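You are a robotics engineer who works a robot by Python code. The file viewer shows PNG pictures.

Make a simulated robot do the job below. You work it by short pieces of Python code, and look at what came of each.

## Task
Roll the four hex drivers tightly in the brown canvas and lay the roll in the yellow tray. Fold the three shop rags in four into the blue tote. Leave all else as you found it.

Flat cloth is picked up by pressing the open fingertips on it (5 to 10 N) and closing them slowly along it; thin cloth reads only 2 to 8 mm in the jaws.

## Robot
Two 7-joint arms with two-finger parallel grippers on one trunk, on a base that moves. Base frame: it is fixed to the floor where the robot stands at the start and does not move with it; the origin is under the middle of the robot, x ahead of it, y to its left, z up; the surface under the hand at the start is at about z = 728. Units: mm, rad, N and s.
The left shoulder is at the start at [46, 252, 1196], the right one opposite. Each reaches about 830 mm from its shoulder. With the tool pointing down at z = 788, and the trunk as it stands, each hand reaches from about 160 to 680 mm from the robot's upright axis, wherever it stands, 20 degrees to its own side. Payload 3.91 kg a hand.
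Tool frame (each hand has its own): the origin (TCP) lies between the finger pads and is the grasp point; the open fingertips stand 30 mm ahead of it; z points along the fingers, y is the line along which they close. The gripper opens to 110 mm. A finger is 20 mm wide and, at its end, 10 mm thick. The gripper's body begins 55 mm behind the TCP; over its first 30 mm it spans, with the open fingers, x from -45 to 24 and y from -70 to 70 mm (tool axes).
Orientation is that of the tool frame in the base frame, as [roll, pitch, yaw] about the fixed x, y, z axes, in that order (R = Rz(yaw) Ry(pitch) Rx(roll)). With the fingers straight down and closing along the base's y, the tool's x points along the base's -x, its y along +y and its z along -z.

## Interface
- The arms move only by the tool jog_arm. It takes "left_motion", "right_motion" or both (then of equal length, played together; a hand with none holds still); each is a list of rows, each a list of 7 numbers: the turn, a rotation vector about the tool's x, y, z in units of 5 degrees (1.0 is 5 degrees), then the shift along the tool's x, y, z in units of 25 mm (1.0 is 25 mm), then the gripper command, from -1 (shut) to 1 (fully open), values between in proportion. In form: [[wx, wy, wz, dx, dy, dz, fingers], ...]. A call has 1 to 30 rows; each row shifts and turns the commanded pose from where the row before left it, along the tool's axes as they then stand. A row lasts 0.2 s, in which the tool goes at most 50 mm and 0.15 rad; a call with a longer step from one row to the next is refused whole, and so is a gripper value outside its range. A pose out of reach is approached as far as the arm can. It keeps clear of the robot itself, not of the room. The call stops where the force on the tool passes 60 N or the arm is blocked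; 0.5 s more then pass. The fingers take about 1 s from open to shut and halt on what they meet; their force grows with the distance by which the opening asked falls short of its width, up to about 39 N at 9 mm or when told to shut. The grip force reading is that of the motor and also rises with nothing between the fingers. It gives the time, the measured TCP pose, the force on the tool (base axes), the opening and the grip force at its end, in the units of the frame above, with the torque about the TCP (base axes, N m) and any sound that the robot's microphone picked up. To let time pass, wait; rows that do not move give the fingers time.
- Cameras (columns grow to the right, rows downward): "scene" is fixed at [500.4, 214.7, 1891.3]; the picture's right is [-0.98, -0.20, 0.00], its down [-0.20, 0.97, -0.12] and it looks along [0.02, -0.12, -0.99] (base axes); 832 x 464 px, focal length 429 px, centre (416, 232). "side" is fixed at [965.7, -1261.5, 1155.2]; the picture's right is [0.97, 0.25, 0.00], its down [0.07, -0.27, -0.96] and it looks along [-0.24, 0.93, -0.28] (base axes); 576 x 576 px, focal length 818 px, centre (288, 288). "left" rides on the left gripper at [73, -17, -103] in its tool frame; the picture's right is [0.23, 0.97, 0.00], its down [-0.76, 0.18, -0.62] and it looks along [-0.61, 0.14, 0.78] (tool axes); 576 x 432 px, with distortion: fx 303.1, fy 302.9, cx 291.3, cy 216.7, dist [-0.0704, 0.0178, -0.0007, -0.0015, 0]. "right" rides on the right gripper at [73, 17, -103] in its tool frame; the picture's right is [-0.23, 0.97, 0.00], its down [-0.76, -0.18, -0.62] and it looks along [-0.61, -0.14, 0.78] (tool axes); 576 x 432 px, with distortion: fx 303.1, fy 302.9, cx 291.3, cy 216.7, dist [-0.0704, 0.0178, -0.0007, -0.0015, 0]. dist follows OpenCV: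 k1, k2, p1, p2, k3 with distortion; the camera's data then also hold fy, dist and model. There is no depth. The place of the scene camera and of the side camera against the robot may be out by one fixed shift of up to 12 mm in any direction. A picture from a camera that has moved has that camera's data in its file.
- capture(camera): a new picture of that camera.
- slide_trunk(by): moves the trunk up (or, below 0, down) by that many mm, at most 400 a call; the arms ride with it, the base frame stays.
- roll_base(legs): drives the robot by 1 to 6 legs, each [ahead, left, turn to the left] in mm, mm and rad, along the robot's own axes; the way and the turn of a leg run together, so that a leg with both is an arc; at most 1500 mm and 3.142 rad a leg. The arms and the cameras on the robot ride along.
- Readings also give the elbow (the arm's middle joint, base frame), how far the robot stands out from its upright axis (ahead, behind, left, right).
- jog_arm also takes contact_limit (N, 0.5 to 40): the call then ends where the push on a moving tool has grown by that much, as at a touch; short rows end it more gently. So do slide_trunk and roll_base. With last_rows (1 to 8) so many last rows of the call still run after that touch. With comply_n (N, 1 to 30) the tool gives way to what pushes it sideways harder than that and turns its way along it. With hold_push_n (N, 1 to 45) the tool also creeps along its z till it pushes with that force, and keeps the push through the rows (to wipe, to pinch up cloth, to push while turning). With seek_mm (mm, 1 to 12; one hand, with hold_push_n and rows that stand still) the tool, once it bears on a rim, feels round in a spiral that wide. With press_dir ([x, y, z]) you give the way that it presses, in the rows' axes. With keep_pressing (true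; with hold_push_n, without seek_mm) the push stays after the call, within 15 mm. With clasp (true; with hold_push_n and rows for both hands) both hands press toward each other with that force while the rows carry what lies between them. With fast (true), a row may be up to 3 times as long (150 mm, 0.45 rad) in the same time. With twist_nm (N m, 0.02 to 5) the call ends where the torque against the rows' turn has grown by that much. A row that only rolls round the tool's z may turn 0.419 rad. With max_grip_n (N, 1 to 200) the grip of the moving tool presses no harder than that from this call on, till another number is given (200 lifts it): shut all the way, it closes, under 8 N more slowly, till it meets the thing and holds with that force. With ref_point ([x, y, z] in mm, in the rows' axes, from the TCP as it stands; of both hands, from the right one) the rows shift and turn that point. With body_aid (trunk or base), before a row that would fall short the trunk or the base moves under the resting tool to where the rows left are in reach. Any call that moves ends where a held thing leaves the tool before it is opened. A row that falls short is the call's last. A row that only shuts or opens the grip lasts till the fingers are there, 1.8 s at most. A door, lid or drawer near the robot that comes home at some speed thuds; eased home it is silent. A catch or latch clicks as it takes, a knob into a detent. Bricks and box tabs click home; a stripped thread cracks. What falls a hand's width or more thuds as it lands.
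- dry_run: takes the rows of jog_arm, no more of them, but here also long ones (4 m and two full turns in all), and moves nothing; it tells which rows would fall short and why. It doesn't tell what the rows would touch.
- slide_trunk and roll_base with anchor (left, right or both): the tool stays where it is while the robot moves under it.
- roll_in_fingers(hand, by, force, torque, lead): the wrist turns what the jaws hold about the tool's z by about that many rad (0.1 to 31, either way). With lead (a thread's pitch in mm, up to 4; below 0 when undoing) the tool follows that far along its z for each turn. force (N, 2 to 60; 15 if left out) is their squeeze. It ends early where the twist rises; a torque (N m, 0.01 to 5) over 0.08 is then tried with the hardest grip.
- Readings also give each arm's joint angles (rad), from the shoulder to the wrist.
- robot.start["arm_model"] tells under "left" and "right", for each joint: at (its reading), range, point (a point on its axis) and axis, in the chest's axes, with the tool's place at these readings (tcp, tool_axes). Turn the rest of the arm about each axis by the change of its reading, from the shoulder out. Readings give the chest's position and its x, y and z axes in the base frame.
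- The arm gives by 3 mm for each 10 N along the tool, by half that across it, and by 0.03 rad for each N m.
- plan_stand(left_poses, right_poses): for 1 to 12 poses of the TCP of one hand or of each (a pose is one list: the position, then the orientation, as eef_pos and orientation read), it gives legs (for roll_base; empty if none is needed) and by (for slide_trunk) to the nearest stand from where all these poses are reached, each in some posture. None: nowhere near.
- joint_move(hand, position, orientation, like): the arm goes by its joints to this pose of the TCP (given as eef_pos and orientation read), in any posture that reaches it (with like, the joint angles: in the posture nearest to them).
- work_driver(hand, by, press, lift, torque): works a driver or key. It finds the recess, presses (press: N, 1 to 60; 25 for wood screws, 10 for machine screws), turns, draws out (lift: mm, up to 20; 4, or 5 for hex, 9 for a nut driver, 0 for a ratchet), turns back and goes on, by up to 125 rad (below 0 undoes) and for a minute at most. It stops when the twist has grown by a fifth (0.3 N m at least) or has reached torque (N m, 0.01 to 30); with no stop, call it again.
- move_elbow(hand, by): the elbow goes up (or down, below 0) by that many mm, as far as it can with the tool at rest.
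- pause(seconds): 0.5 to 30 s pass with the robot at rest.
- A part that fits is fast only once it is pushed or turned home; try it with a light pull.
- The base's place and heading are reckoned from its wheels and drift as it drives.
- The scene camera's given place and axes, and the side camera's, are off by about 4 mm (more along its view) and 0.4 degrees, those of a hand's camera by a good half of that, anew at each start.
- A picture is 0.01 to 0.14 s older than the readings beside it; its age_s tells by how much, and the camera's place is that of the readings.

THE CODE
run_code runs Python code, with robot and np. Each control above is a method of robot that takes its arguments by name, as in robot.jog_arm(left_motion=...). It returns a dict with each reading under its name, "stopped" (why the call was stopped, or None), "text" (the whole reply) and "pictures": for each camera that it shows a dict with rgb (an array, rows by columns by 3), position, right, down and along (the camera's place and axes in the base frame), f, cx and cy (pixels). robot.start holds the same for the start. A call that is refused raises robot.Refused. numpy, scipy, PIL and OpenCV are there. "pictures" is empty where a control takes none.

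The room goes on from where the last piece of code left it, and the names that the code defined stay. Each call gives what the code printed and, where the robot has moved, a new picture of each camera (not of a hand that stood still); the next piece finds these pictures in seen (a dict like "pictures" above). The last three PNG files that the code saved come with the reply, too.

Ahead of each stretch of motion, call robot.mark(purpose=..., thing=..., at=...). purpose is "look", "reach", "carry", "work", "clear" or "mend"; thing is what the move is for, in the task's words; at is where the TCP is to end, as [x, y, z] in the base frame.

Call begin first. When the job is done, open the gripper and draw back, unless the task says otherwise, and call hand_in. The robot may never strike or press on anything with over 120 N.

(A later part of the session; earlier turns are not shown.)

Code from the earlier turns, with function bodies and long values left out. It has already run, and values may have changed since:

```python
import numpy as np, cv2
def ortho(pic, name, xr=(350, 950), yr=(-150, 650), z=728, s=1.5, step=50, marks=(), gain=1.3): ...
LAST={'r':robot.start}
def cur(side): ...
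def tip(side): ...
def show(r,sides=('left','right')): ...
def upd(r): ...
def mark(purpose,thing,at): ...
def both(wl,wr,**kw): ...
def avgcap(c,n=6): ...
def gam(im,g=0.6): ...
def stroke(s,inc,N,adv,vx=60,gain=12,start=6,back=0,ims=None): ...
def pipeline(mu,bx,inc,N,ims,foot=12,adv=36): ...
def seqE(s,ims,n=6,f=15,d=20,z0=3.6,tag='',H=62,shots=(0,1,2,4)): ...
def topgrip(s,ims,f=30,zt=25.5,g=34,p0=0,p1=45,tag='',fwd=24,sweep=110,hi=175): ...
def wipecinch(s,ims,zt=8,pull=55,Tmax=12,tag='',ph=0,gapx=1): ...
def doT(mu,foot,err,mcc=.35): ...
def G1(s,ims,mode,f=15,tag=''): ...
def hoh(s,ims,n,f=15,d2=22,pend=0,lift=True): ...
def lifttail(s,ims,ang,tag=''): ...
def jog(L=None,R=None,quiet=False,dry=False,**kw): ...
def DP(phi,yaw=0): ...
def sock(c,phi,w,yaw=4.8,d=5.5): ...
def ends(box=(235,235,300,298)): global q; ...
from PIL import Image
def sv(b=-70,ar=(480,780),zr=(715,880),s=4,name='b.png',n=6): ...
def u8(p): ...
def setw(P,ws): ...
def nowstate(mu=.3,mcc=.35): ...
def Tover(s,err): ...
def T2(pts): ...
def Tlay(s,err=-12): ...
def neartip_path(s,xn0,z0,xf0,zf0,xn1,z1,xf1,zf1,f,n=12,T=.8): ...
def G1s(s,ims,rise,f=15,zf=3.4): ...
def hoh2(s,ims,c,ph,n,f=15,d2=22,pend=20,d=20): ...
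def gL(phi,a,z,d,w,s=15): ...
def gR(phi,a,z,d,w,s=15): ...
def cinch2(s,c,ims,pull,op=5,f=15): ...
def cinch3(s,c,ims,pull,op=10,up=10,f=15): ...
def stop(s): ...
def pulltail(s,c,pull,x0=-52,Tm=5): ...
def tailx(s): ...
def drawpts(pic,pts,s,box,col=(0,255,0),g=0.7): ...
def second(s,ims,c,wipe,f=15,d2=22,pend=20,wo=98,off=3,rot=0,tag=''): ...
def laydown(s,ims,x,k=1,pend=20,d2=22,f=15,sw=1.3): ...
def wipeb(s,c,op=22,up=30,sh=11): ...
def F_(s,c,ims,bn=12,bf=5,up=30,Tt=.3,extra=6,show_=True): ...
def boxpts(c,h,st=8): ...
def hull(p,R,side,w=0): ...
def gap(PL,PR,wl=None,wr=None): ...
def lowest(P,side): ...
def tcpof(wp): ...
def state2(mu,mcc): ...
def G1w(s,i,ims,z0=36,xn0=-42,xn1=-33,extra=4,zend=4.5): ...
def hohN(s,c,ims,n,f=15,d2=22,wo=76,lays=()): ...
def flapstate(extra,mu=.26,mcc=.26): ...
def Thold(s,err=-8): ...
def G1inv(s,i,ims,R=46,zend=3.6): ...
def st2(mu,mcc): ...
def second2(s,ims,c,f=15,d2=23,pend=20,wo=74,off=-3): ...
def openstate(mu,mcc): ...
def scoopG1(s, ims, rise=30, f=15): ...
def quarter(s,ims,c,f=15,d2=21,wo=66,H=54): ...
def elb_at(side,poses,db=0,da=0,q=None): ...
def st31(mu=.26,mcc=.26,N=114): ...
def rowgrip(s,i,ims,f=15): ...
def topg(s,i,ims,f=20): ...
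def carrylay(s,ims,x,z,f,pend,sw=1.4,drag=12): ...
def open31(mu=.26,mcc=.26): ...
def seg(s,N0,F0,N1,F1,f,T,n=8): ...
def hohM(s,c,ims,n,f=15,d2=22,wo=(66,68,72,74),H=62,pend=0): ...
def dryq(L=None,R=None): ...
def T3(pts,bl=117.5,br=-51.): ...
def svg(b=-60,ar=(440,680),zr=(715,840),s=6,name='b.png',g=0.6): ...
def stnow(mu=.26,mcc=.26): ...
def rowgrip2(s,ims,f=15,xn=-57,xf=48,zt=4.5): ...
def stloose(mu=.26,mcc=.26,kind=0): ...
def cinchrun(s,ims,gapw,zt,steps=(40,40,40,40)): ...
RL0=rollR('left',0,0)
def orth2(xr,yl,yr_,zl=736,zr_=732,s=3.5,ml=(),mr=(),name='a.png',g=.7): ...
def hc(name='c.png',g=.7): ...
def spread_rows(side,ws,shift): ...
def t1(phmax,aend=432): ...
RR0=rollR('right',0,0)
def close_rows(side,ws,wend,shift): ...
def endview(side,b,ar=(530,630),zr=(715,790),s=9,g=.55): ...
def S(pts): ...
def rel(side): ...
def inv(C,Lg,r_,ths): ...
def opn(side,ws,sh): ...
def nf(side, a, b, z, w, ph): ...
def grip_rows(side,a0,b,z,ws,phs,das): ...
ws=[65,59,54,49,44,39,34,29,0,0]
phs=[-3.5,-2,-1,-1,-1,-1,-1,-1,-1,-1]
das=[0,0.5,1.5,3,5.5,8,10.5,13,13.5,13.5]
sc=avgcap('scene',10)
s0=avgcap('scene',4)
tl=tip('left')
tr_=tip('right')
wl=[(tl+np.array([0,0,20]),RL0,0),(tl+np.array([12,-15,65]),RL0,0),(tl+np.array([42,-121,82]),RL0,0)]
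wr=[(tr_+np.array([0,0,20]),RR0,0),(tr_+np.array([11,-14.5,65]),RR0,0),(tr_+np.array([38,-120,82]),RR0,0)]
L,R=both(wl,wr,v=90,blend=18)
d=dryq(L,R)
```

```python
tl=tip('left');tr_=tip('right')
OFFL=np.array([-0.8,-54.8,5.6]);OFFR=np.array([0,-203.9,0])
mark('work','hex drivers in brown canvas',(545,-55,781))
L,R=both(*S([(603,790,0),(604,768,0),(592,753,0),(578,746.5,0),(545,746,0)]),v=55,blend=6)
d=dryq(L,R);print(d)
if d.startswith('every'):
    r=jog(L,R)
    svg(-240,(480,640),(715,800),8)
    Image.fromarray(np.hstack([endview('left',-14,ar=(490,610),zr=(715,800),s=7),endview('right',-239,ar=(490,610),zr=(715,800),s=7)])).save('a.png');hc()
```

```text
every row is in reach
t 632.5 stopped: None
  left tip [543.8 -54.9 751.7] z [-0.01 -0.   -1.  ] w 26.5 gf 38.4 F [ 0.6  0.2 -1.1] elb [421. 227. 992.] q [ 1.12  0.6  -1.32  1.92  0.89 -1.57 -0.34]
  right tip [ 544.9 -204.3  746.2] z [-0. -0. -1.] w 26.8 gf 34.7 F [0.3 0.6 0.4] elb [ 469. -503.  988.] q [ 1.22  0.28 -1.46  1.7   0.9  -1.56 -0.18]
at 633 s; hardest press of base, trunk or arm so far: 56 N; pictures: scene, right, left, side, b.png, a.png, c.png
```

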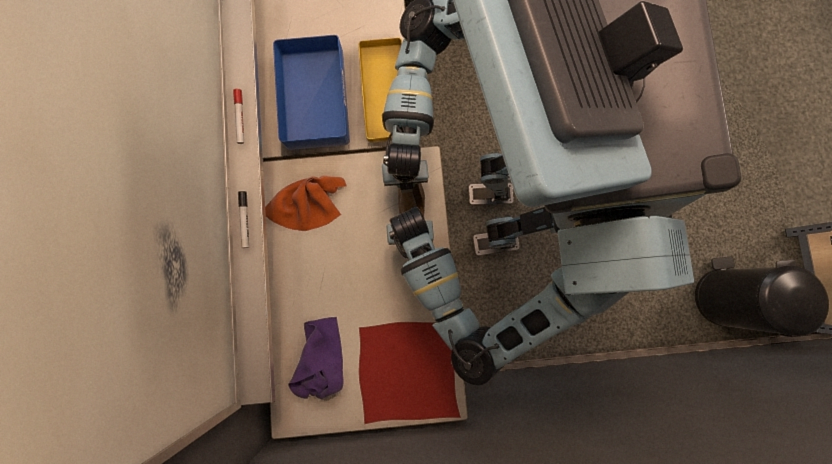

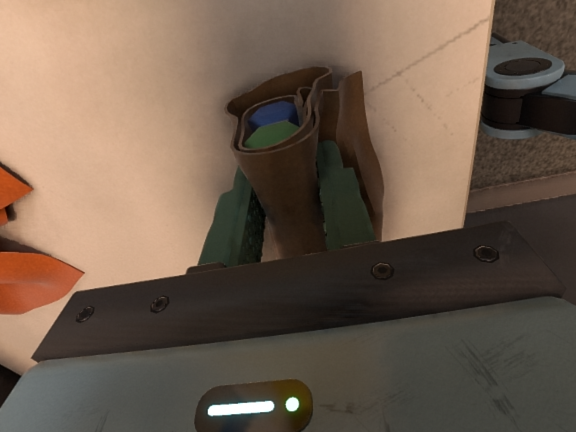

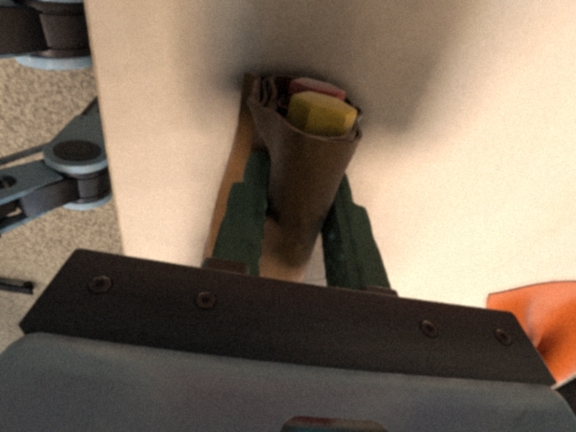

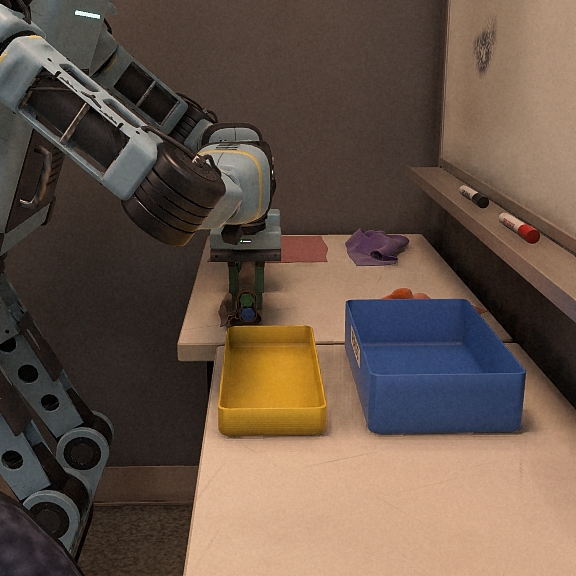

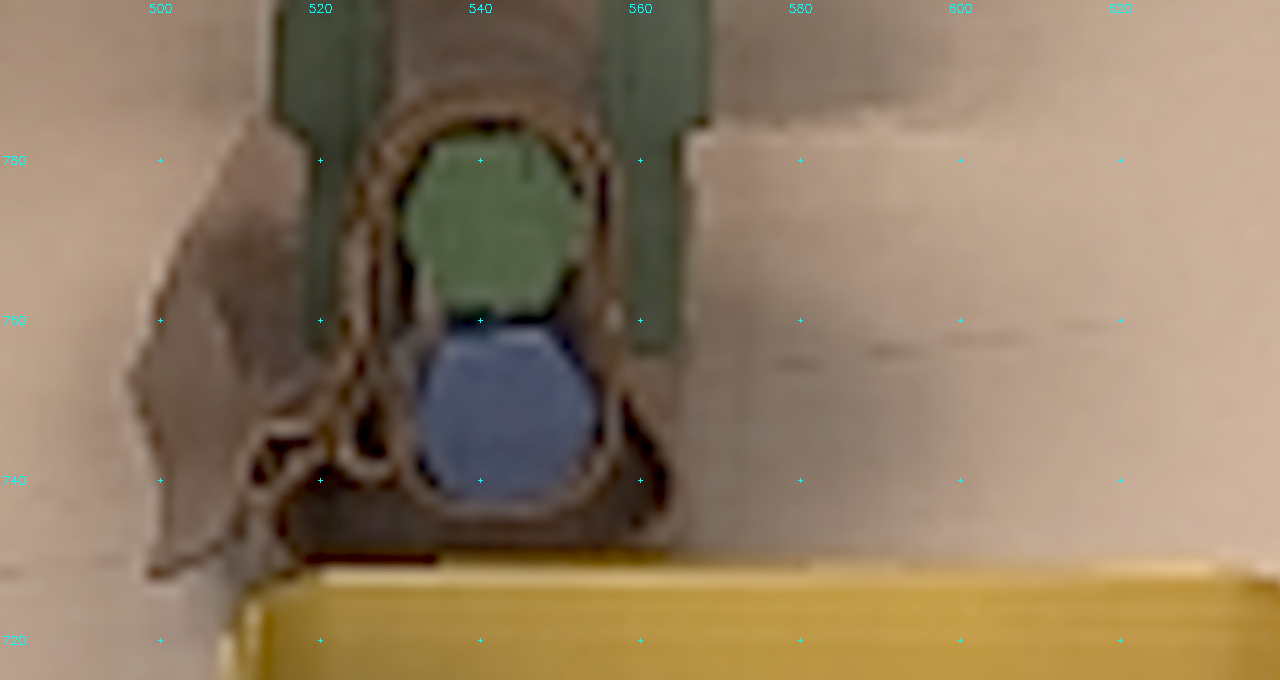

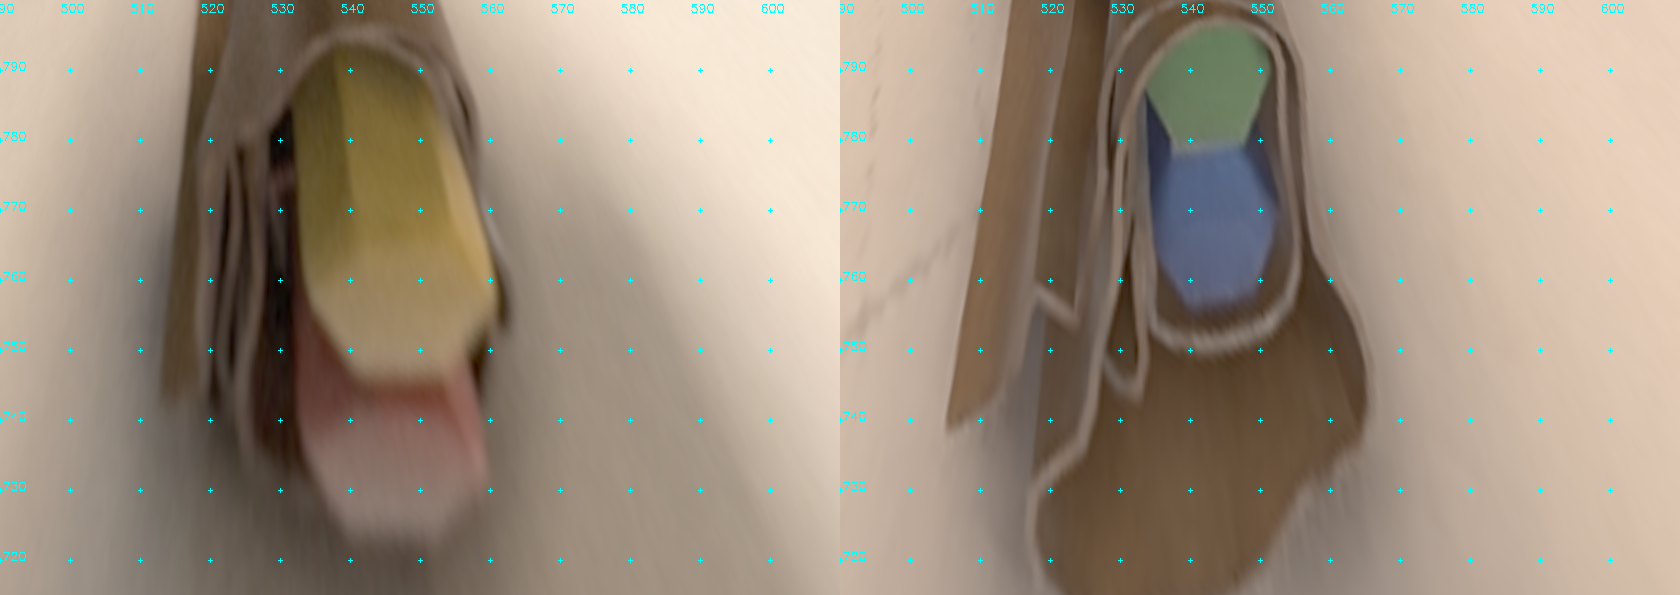

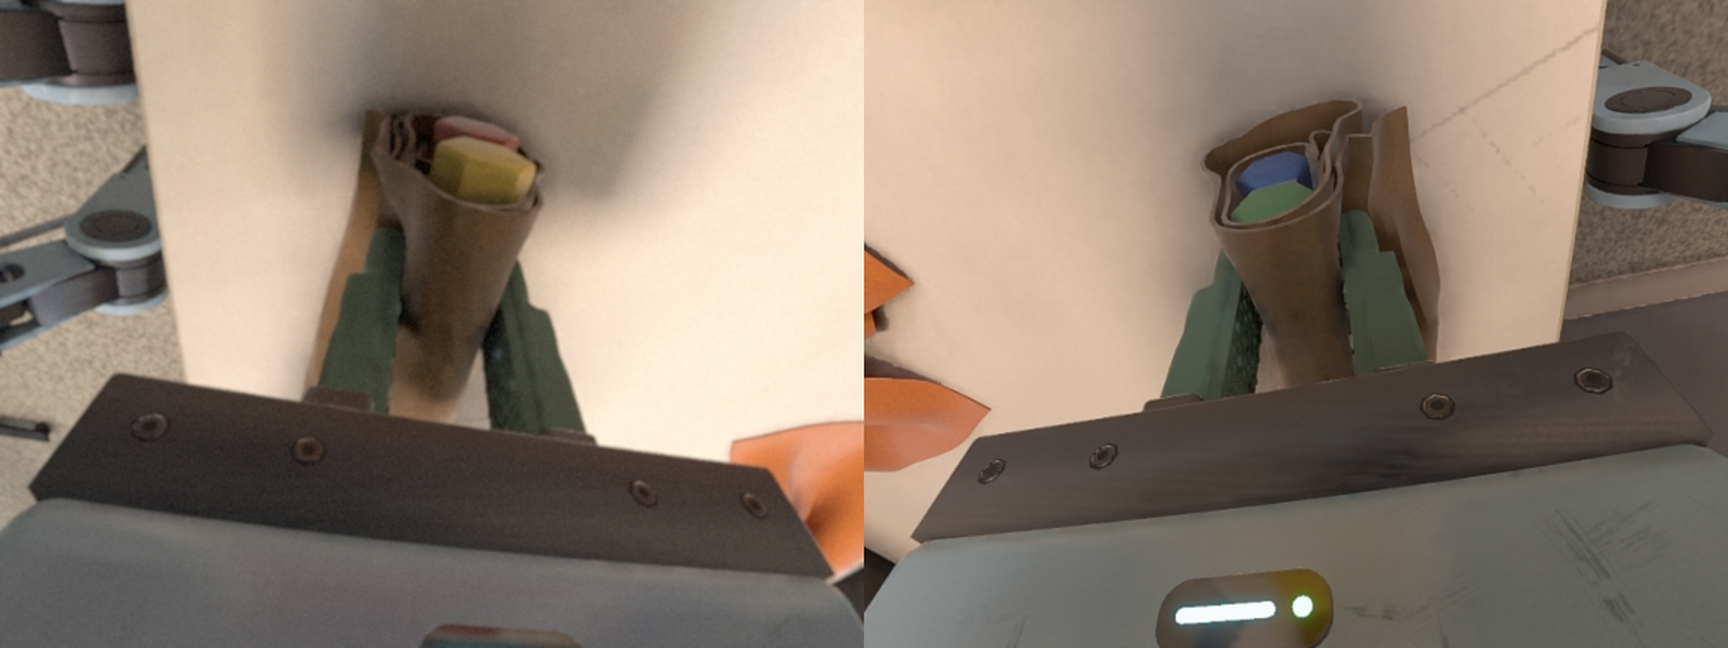

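```python
L,R=both(*S([(543,739.5,0)]),v=20)
r=jog(L,R,quiet=True);show(r)
```

```text
t 633.4 stopped: None
  left tip [542.7 -55.2 749.7] z [ 0.01  0.   -1.  ] w 26.5 gf 37.2 F [ 1.   2.4 11.1] elb [420. 227. 991.] q [ 1.11  0.6  -1.32  1.92  0.87 -1.56 -0.33]
  right tip [ 542.2 -203.8  743.3] z [-0.  0. -1.] w 26.8 gf 35.3 F [-1.6 -0.2  9.4] elb [ 467. -502.  986.] q [ 1.22  0.28 -1.47  1.7   0.89 -1.56 -0.18]
at 634 s; hardest press of base, trunk or arm so far: 56 N; pictures: scene, right, side
```

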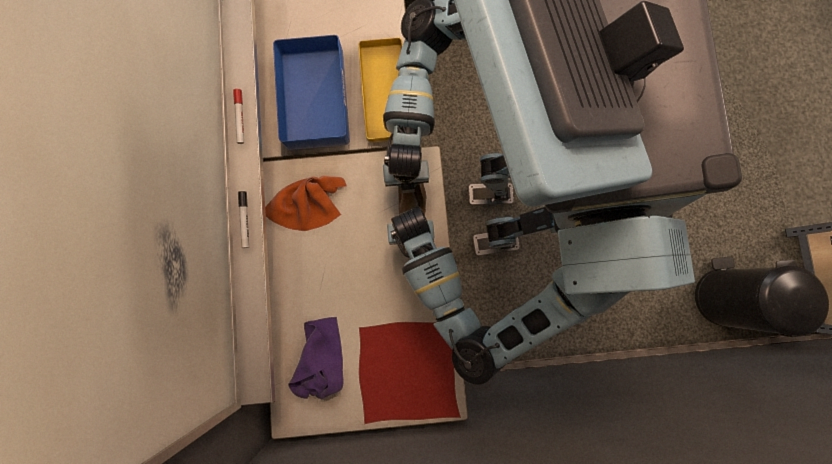

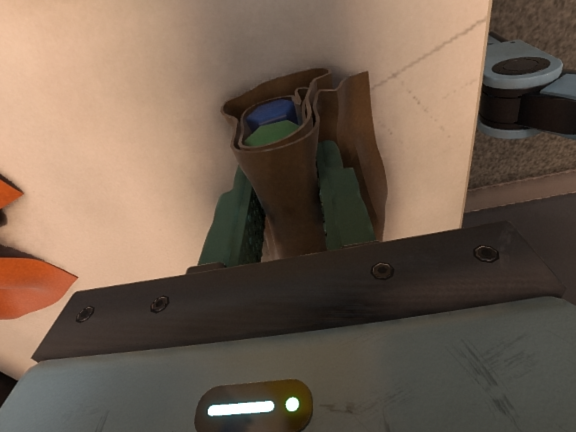

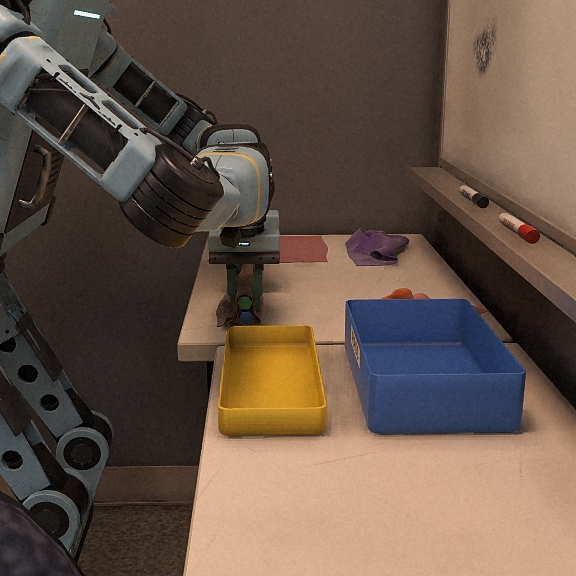

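```python
tl=tip('left');tr_=tip('right')
L,R=both([(tl+np.array([-3,0,2.2]),None,0),(tl+np.array([-24,0,2.2]),None,0)],[(tr_+np.array([-3,0,1.8]),None,0),(tr_+np.array([-24,0,1.8]),None,0)],v=25,blend=1)
d=dryq(L,R);print(d)
if d.startswith('every'):
    r=jog(L,R)
    svg(-240,(460,620),(715,800),8)
    Image.fromarray(np.hstack([endview('left',-14,ar=(465,585),zr=(715,800),s=7),endview('right',-239,ar=(465,585),zr=(715,800),s=7)])).save('a.png');hc()
```

```text
every row is in reach
t 639.5 stopped: None
  left tip [521.1 -55.3 749.8] z [ 0.01  0.   -1.  ] w 26.5 gf 37.1 F [4.1 0.2 3.5] elb [411. 233. 987.] q [ 1.09  0.62 -1.34  2.    0.84 -1.58 -0.28]
  right tip [ 519.  -203.2  742.7] z [-0.  0. -1.] w 26.8 gf 35.0 F [-0.8  0.9  4.5] elb [ 463. -507.  982.] q [ 1.2   0.29 -1.5   1.78  0.87 -1.57 -0.12]
at 661 s; hardest press of base, trunk or arm so far: 56 N; pictures: scene, right, left, side, b.png, a.png, c.png
```

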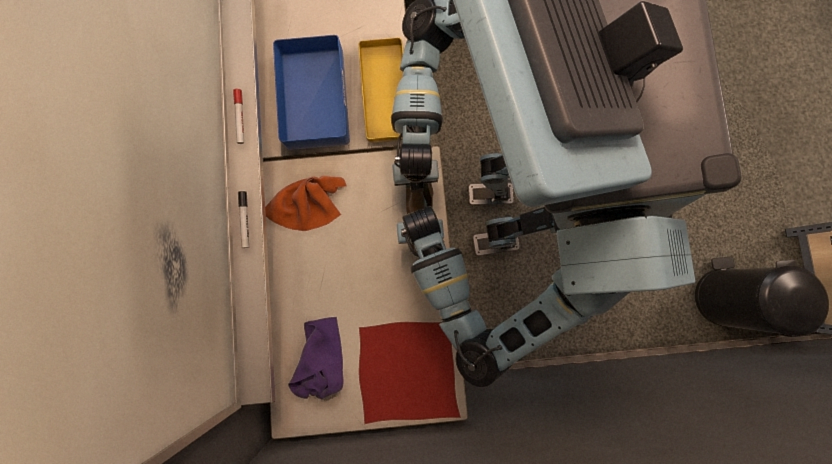

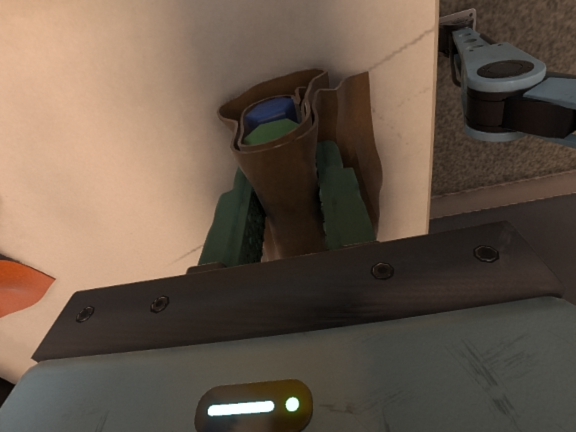

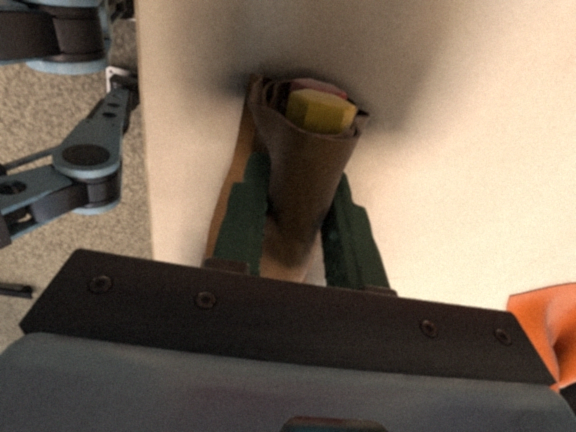

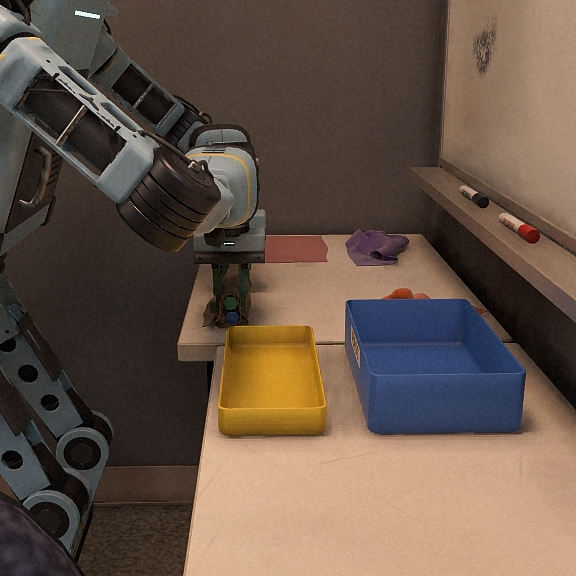

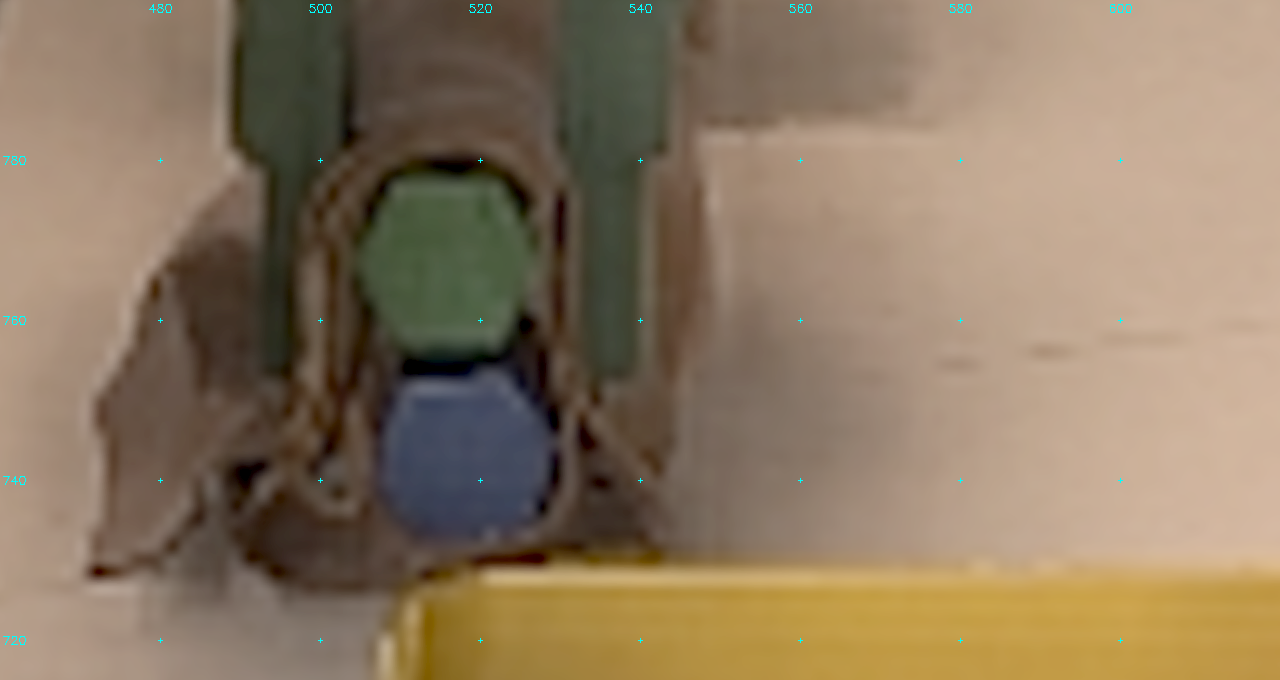

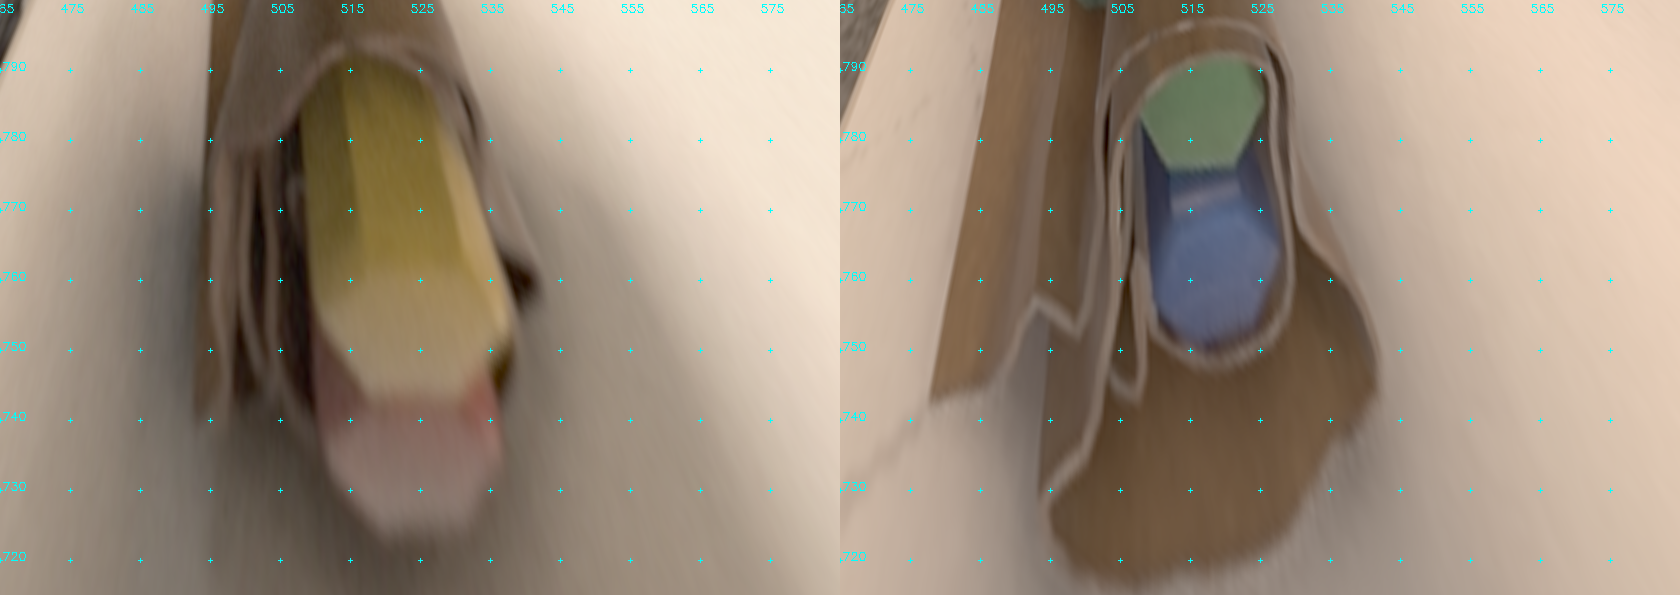

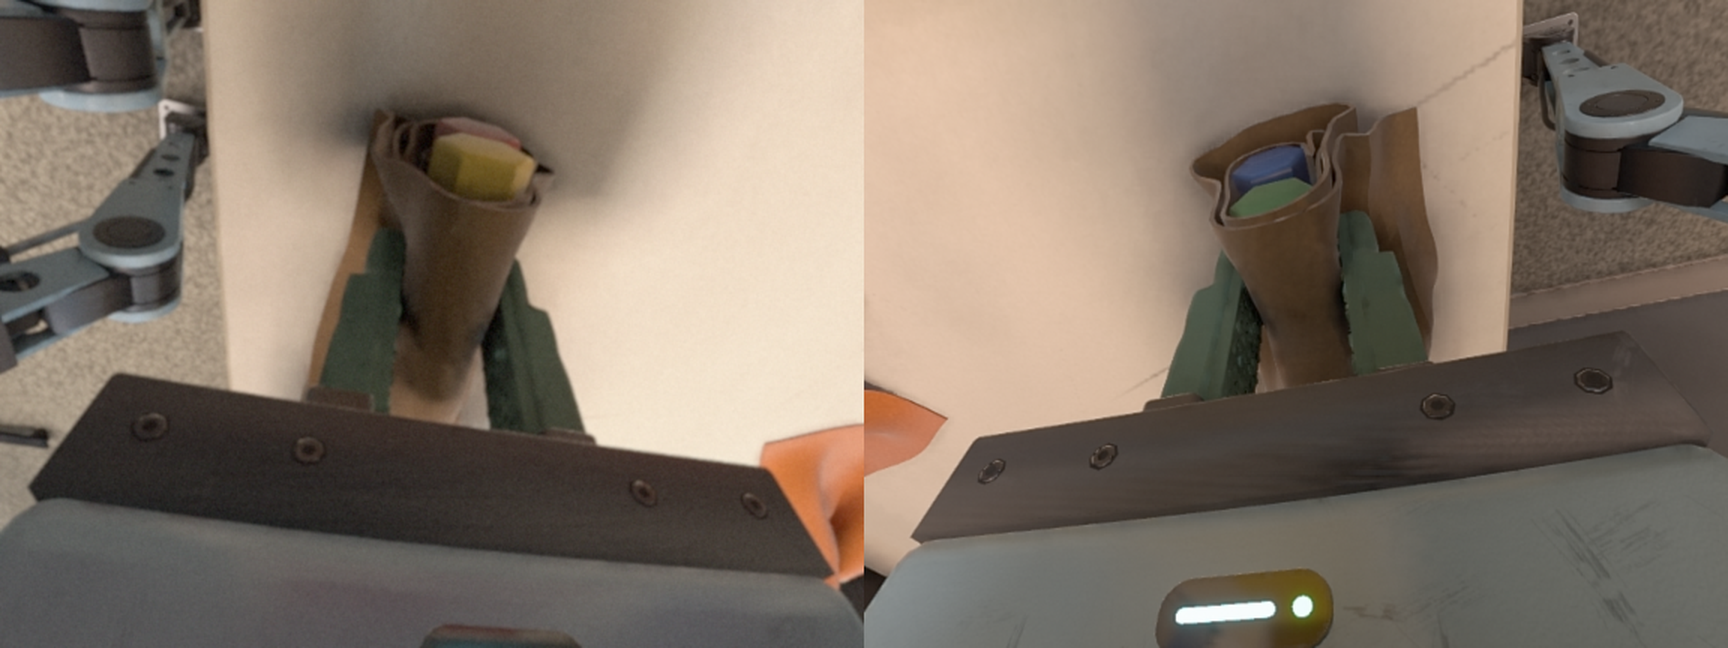

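```python
mark('carry','hex drivers in brown canvas',(600,-402,850))
tl=tip('left');tr_=tip('right')
wl=[(tl+np.array([2,0,22]),RL0,0),((545,-75,812,),RL0,0),((598,-160,828),RL0,0)]
wr=[(tr_+np.array([2,0,22]),RR0,0),((544,-223.3,806),RR0,0),((599.5,-308.3,822),RR0,0)]
L,R=both(wl,wr,v=100,blend=18)
d=dryq(L,R);print(d,gap(L,R,28,28).min())
if d.startswith('every'):
    r=jog(L,R)
    if r['stopped'] is None and min(r['left_gripper_width'],r['right_gripper_width'])>22:
        r=robot.roll_base(legs=[[0,-190,0]]);upd(r);show(r);print(r['robot x, y, heading'])
    hc()
```

```text
every row is in reach 58.0
t 663.5 stopped: None
  left tip [ 595.8 -160.   825. ] z [-0.01 -0.   -1.  ] w 26.5 gf 37.1 F [ 0.4  0.1 -1. ] elb [ 484.  125. 1010.] q [ 1.29  0.27 -1.26  1.7   0.99 -1.74 -0.3 ]
  right tip [ 598.5 -309.9  821.3] z [ 0.01 -0.01 -1.  ] w 26.5 gf 34.6 F [-0.1  1.4 -1.2] elb [ 469. -588. 1037.] q [ 1.34  0.55 -1.32  1.85  1.07 -1.64 -0.33]
t 666.0 stopped: None
  left tip [ 596.1 -349.7  825.1] z [-0.01 -0.   -1.  ] w 26.5 gf 37.2 F [ 0.2 -0.1 -1.8] elb [ 484.  -63. 1010.] q [ 1.29  0.27 -1.26  1.7   0.99 -1.74 -0.3 ]
  right tip [ 599.1 -499.2  820.7] z [ 0.01 -0.01 -1.  ] w 26.5 gf 34.9 F [ 0.   1.2 -0.9] elb [ 470. -777. 1037.] q [ 1.34  0.55 -1.32  1.85  1.07 -1.64 -0.33]
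[270.3, -316.4, 0.282]
at 667 s; hardest press of base, trunk or arm so far: 56 N; pictures: scene, right, left, side, c.png
```

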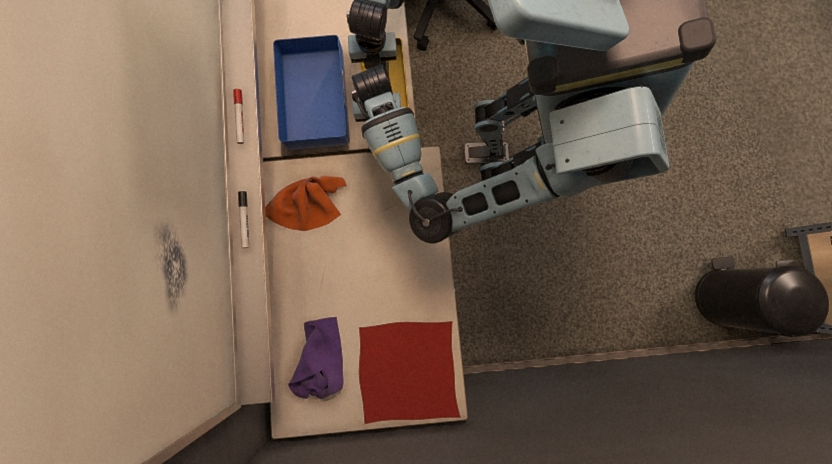

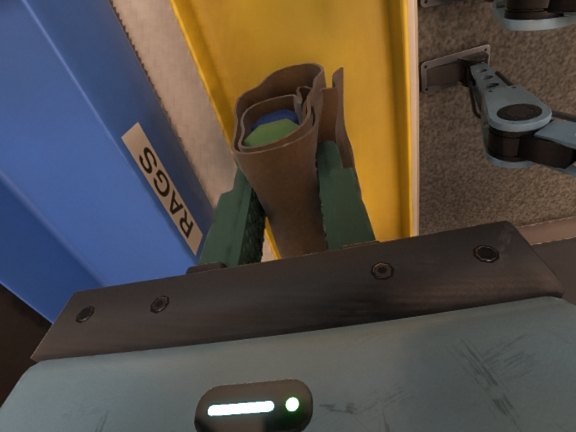

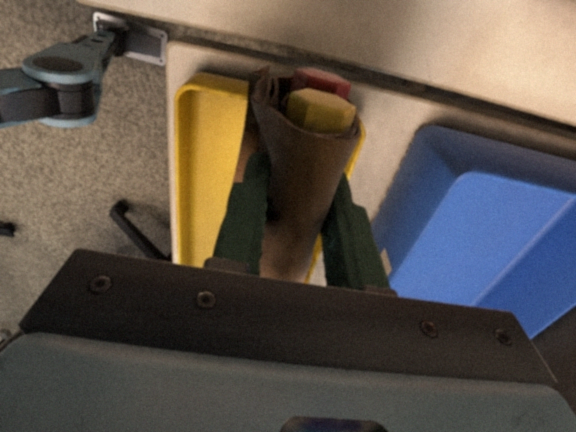

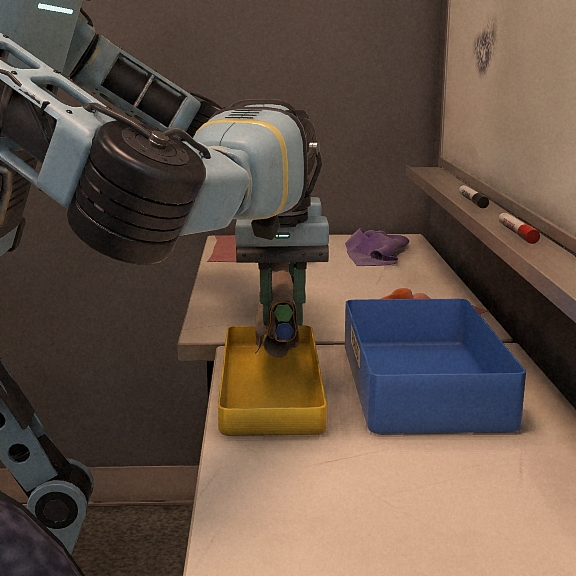

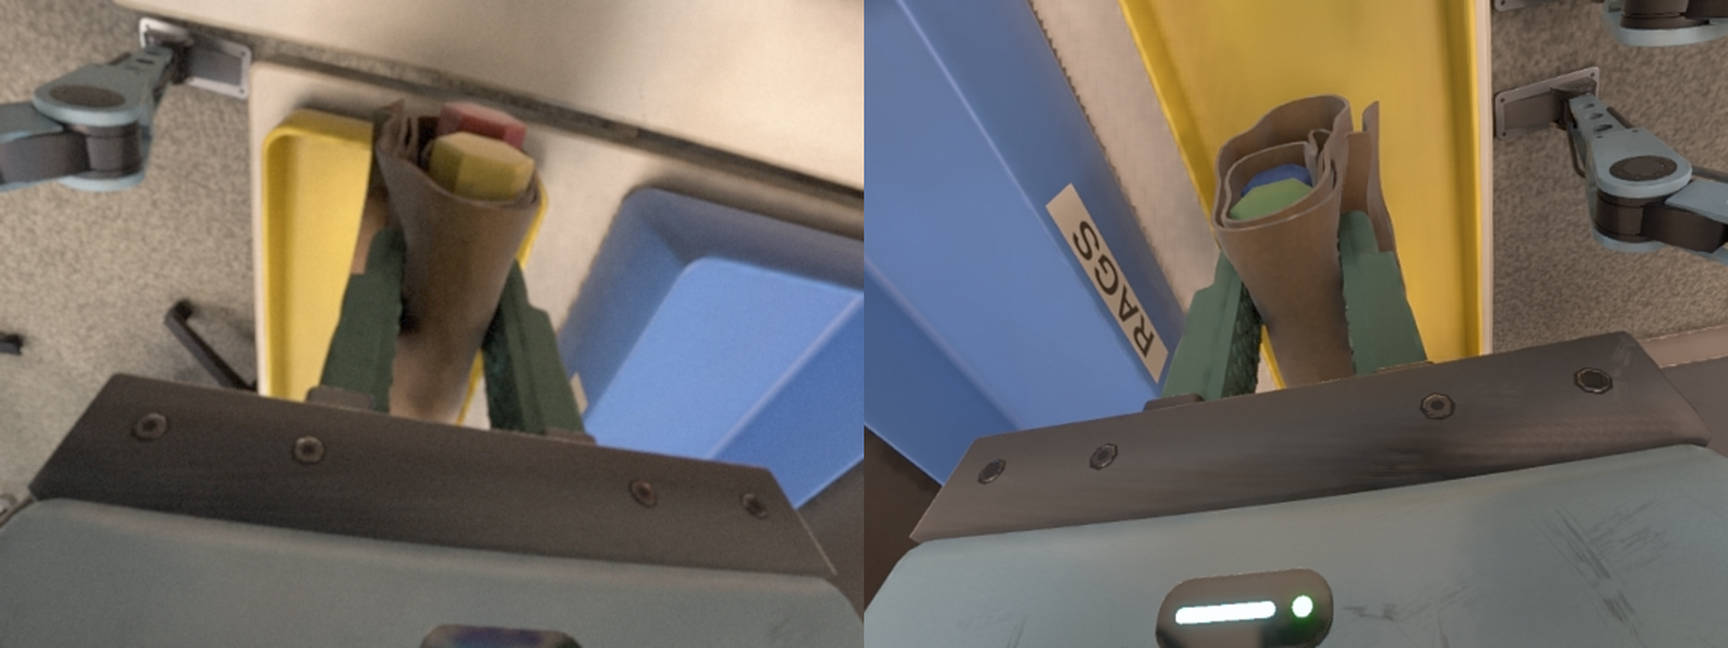

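```python
l=avgcap('left',8);rr=avgcap('right',8)
A=gam(l['rgb'][30:200,200:420],.55);B=gam(rr['rgb'][30:200,170:390],.55)
Image.fromarray(np.hstack([A,B])).resize((1760,680),Image.BICUBIC).save('c.png')
orth2((500,680),(-420,-280),(-640,-500),zl=764,zr_=759,s=5,ml=[tip('left')],mr=[tip('right')])
svg(-535,(500,700),(720,880),6)
```

```text
at 667 s; hardest press of base, trunk or arm so far: 56 N; pictures: c.png, a.png, b.png
```

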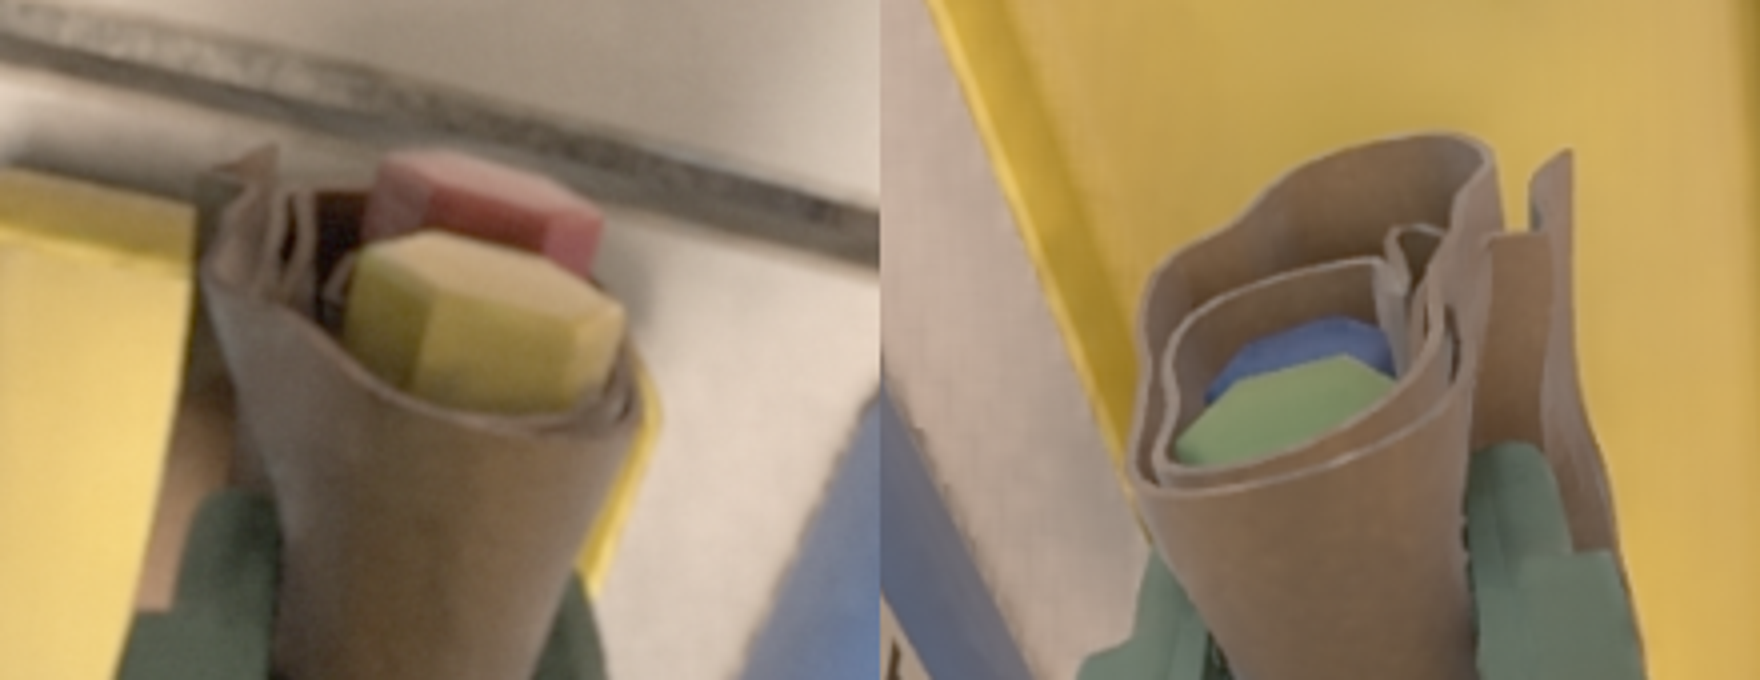

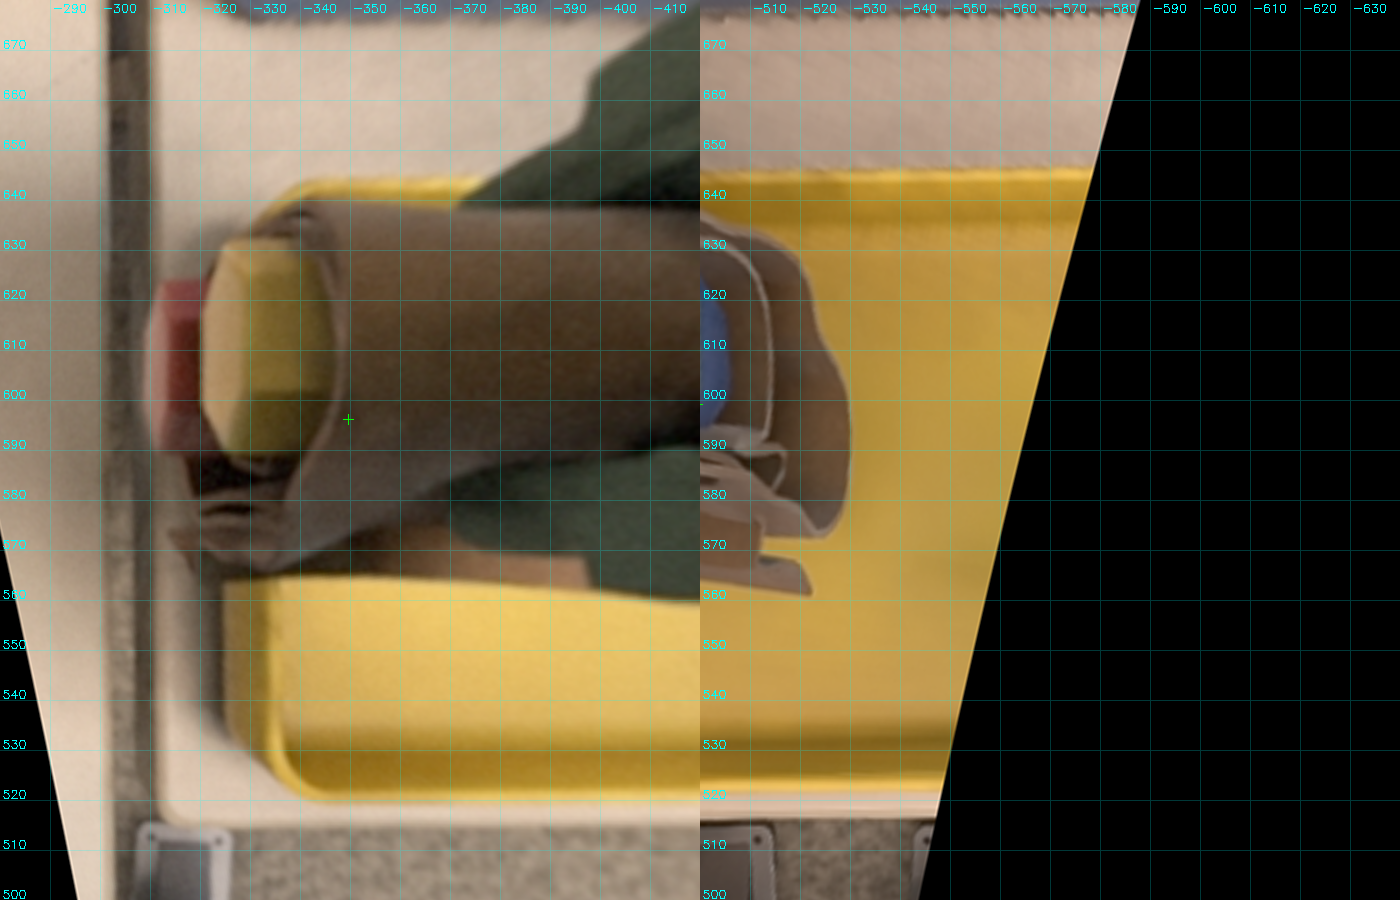

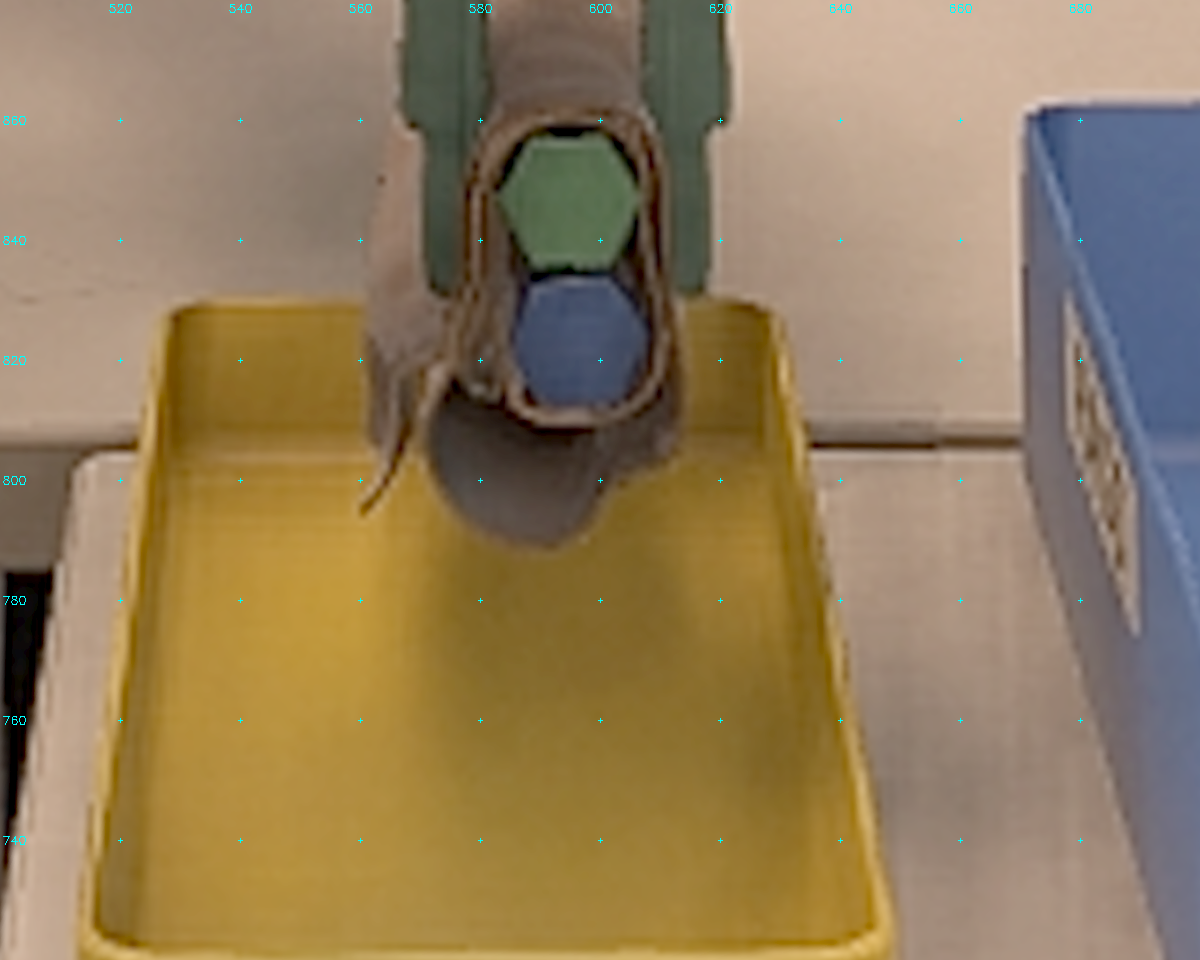

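```python
OFFL=np.array([-3.0,-411.5,5.8]);OFFR=np.array([0,-561,0])
mark('carry','hex drivers in brown canvas',(600,-411,782))
wl,wr=S([(612,800,0),(616,775,0),(611,757,-2),(604,748,-6)])
wl[0]=(wl[0][0]+np.array([0,8,0]),)+wl[0][1:];wr[0]=(wr[0][0]+np.array([0,8,0]),)+wr[0][1:]
L,R=both(wl,wr,v=70,blend=8)
d=dryq(L,R);print(d)
if d.startswith('every'):
    r=jog(L,R)
    L,R=both(*S([(601,746.3,-15),(596.5,745.6,-29)]),v=30,om=0.35,blend=2)
    d=dryq(L,R);print(d)
    if d.startswith('every') and r['stopped'] is None: r=jog(L,R,contact_limit=7)
    svg(-597,(500,680),(720,830),7);hc()
```

```text
every row is in reach
t 669.9 stopped: None
  left tip [ 601.2 -409.9  755.6] z [ 0.11 -0.   -0.99] w 26.3 gf 36.8 F [0.9 1.5 2.5] elb [ 475. -119.  986.] q [ 1.22  0.1  -1.38  1.49  0.77 -1.57 -0.27]
  right tip [ 603.4 -558.8  749.9] z [ 0.11  0.   -0.99] w 26.5 gf 33.7 F [0.8 0.1 2.8] elb [ 425. -821. 1020.] q [ 1.2   0.7  -1.36  1.84  0.88 -1.41 -0.44]
every row is in reach
t 671.5 stopped: stopped in row 5 (left hand): the force on the tool changed by as much as was asked; the commanded pose now lies on the row's line, as far along as the tool got
  left tip [ 598.3 -410.8  754.7] z [ 0.27  0.   -0.96] w 26.3 gf 36.0 F [1.1 0.7 2.1] elb [ 468. -112.  978.] q [ 1.2   0.13 -1.45  1.6   0.59 -1.55 -0.16]
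  right tip [ 600.9 -560.   748.6] z [ 0.27 -0.   -0.96] w 26.5 gf 34.0 F [0.8 1.1 1.8] elb [ 408. -833. 1015.] q [ 1.15  0.74 -1.38  1.95  0.67 -1.36 -0.33]
at 672 s; hardest press of base, trunk or arm so far: 56 N; pictures: scene, right, left, side, b.png, c.png
```

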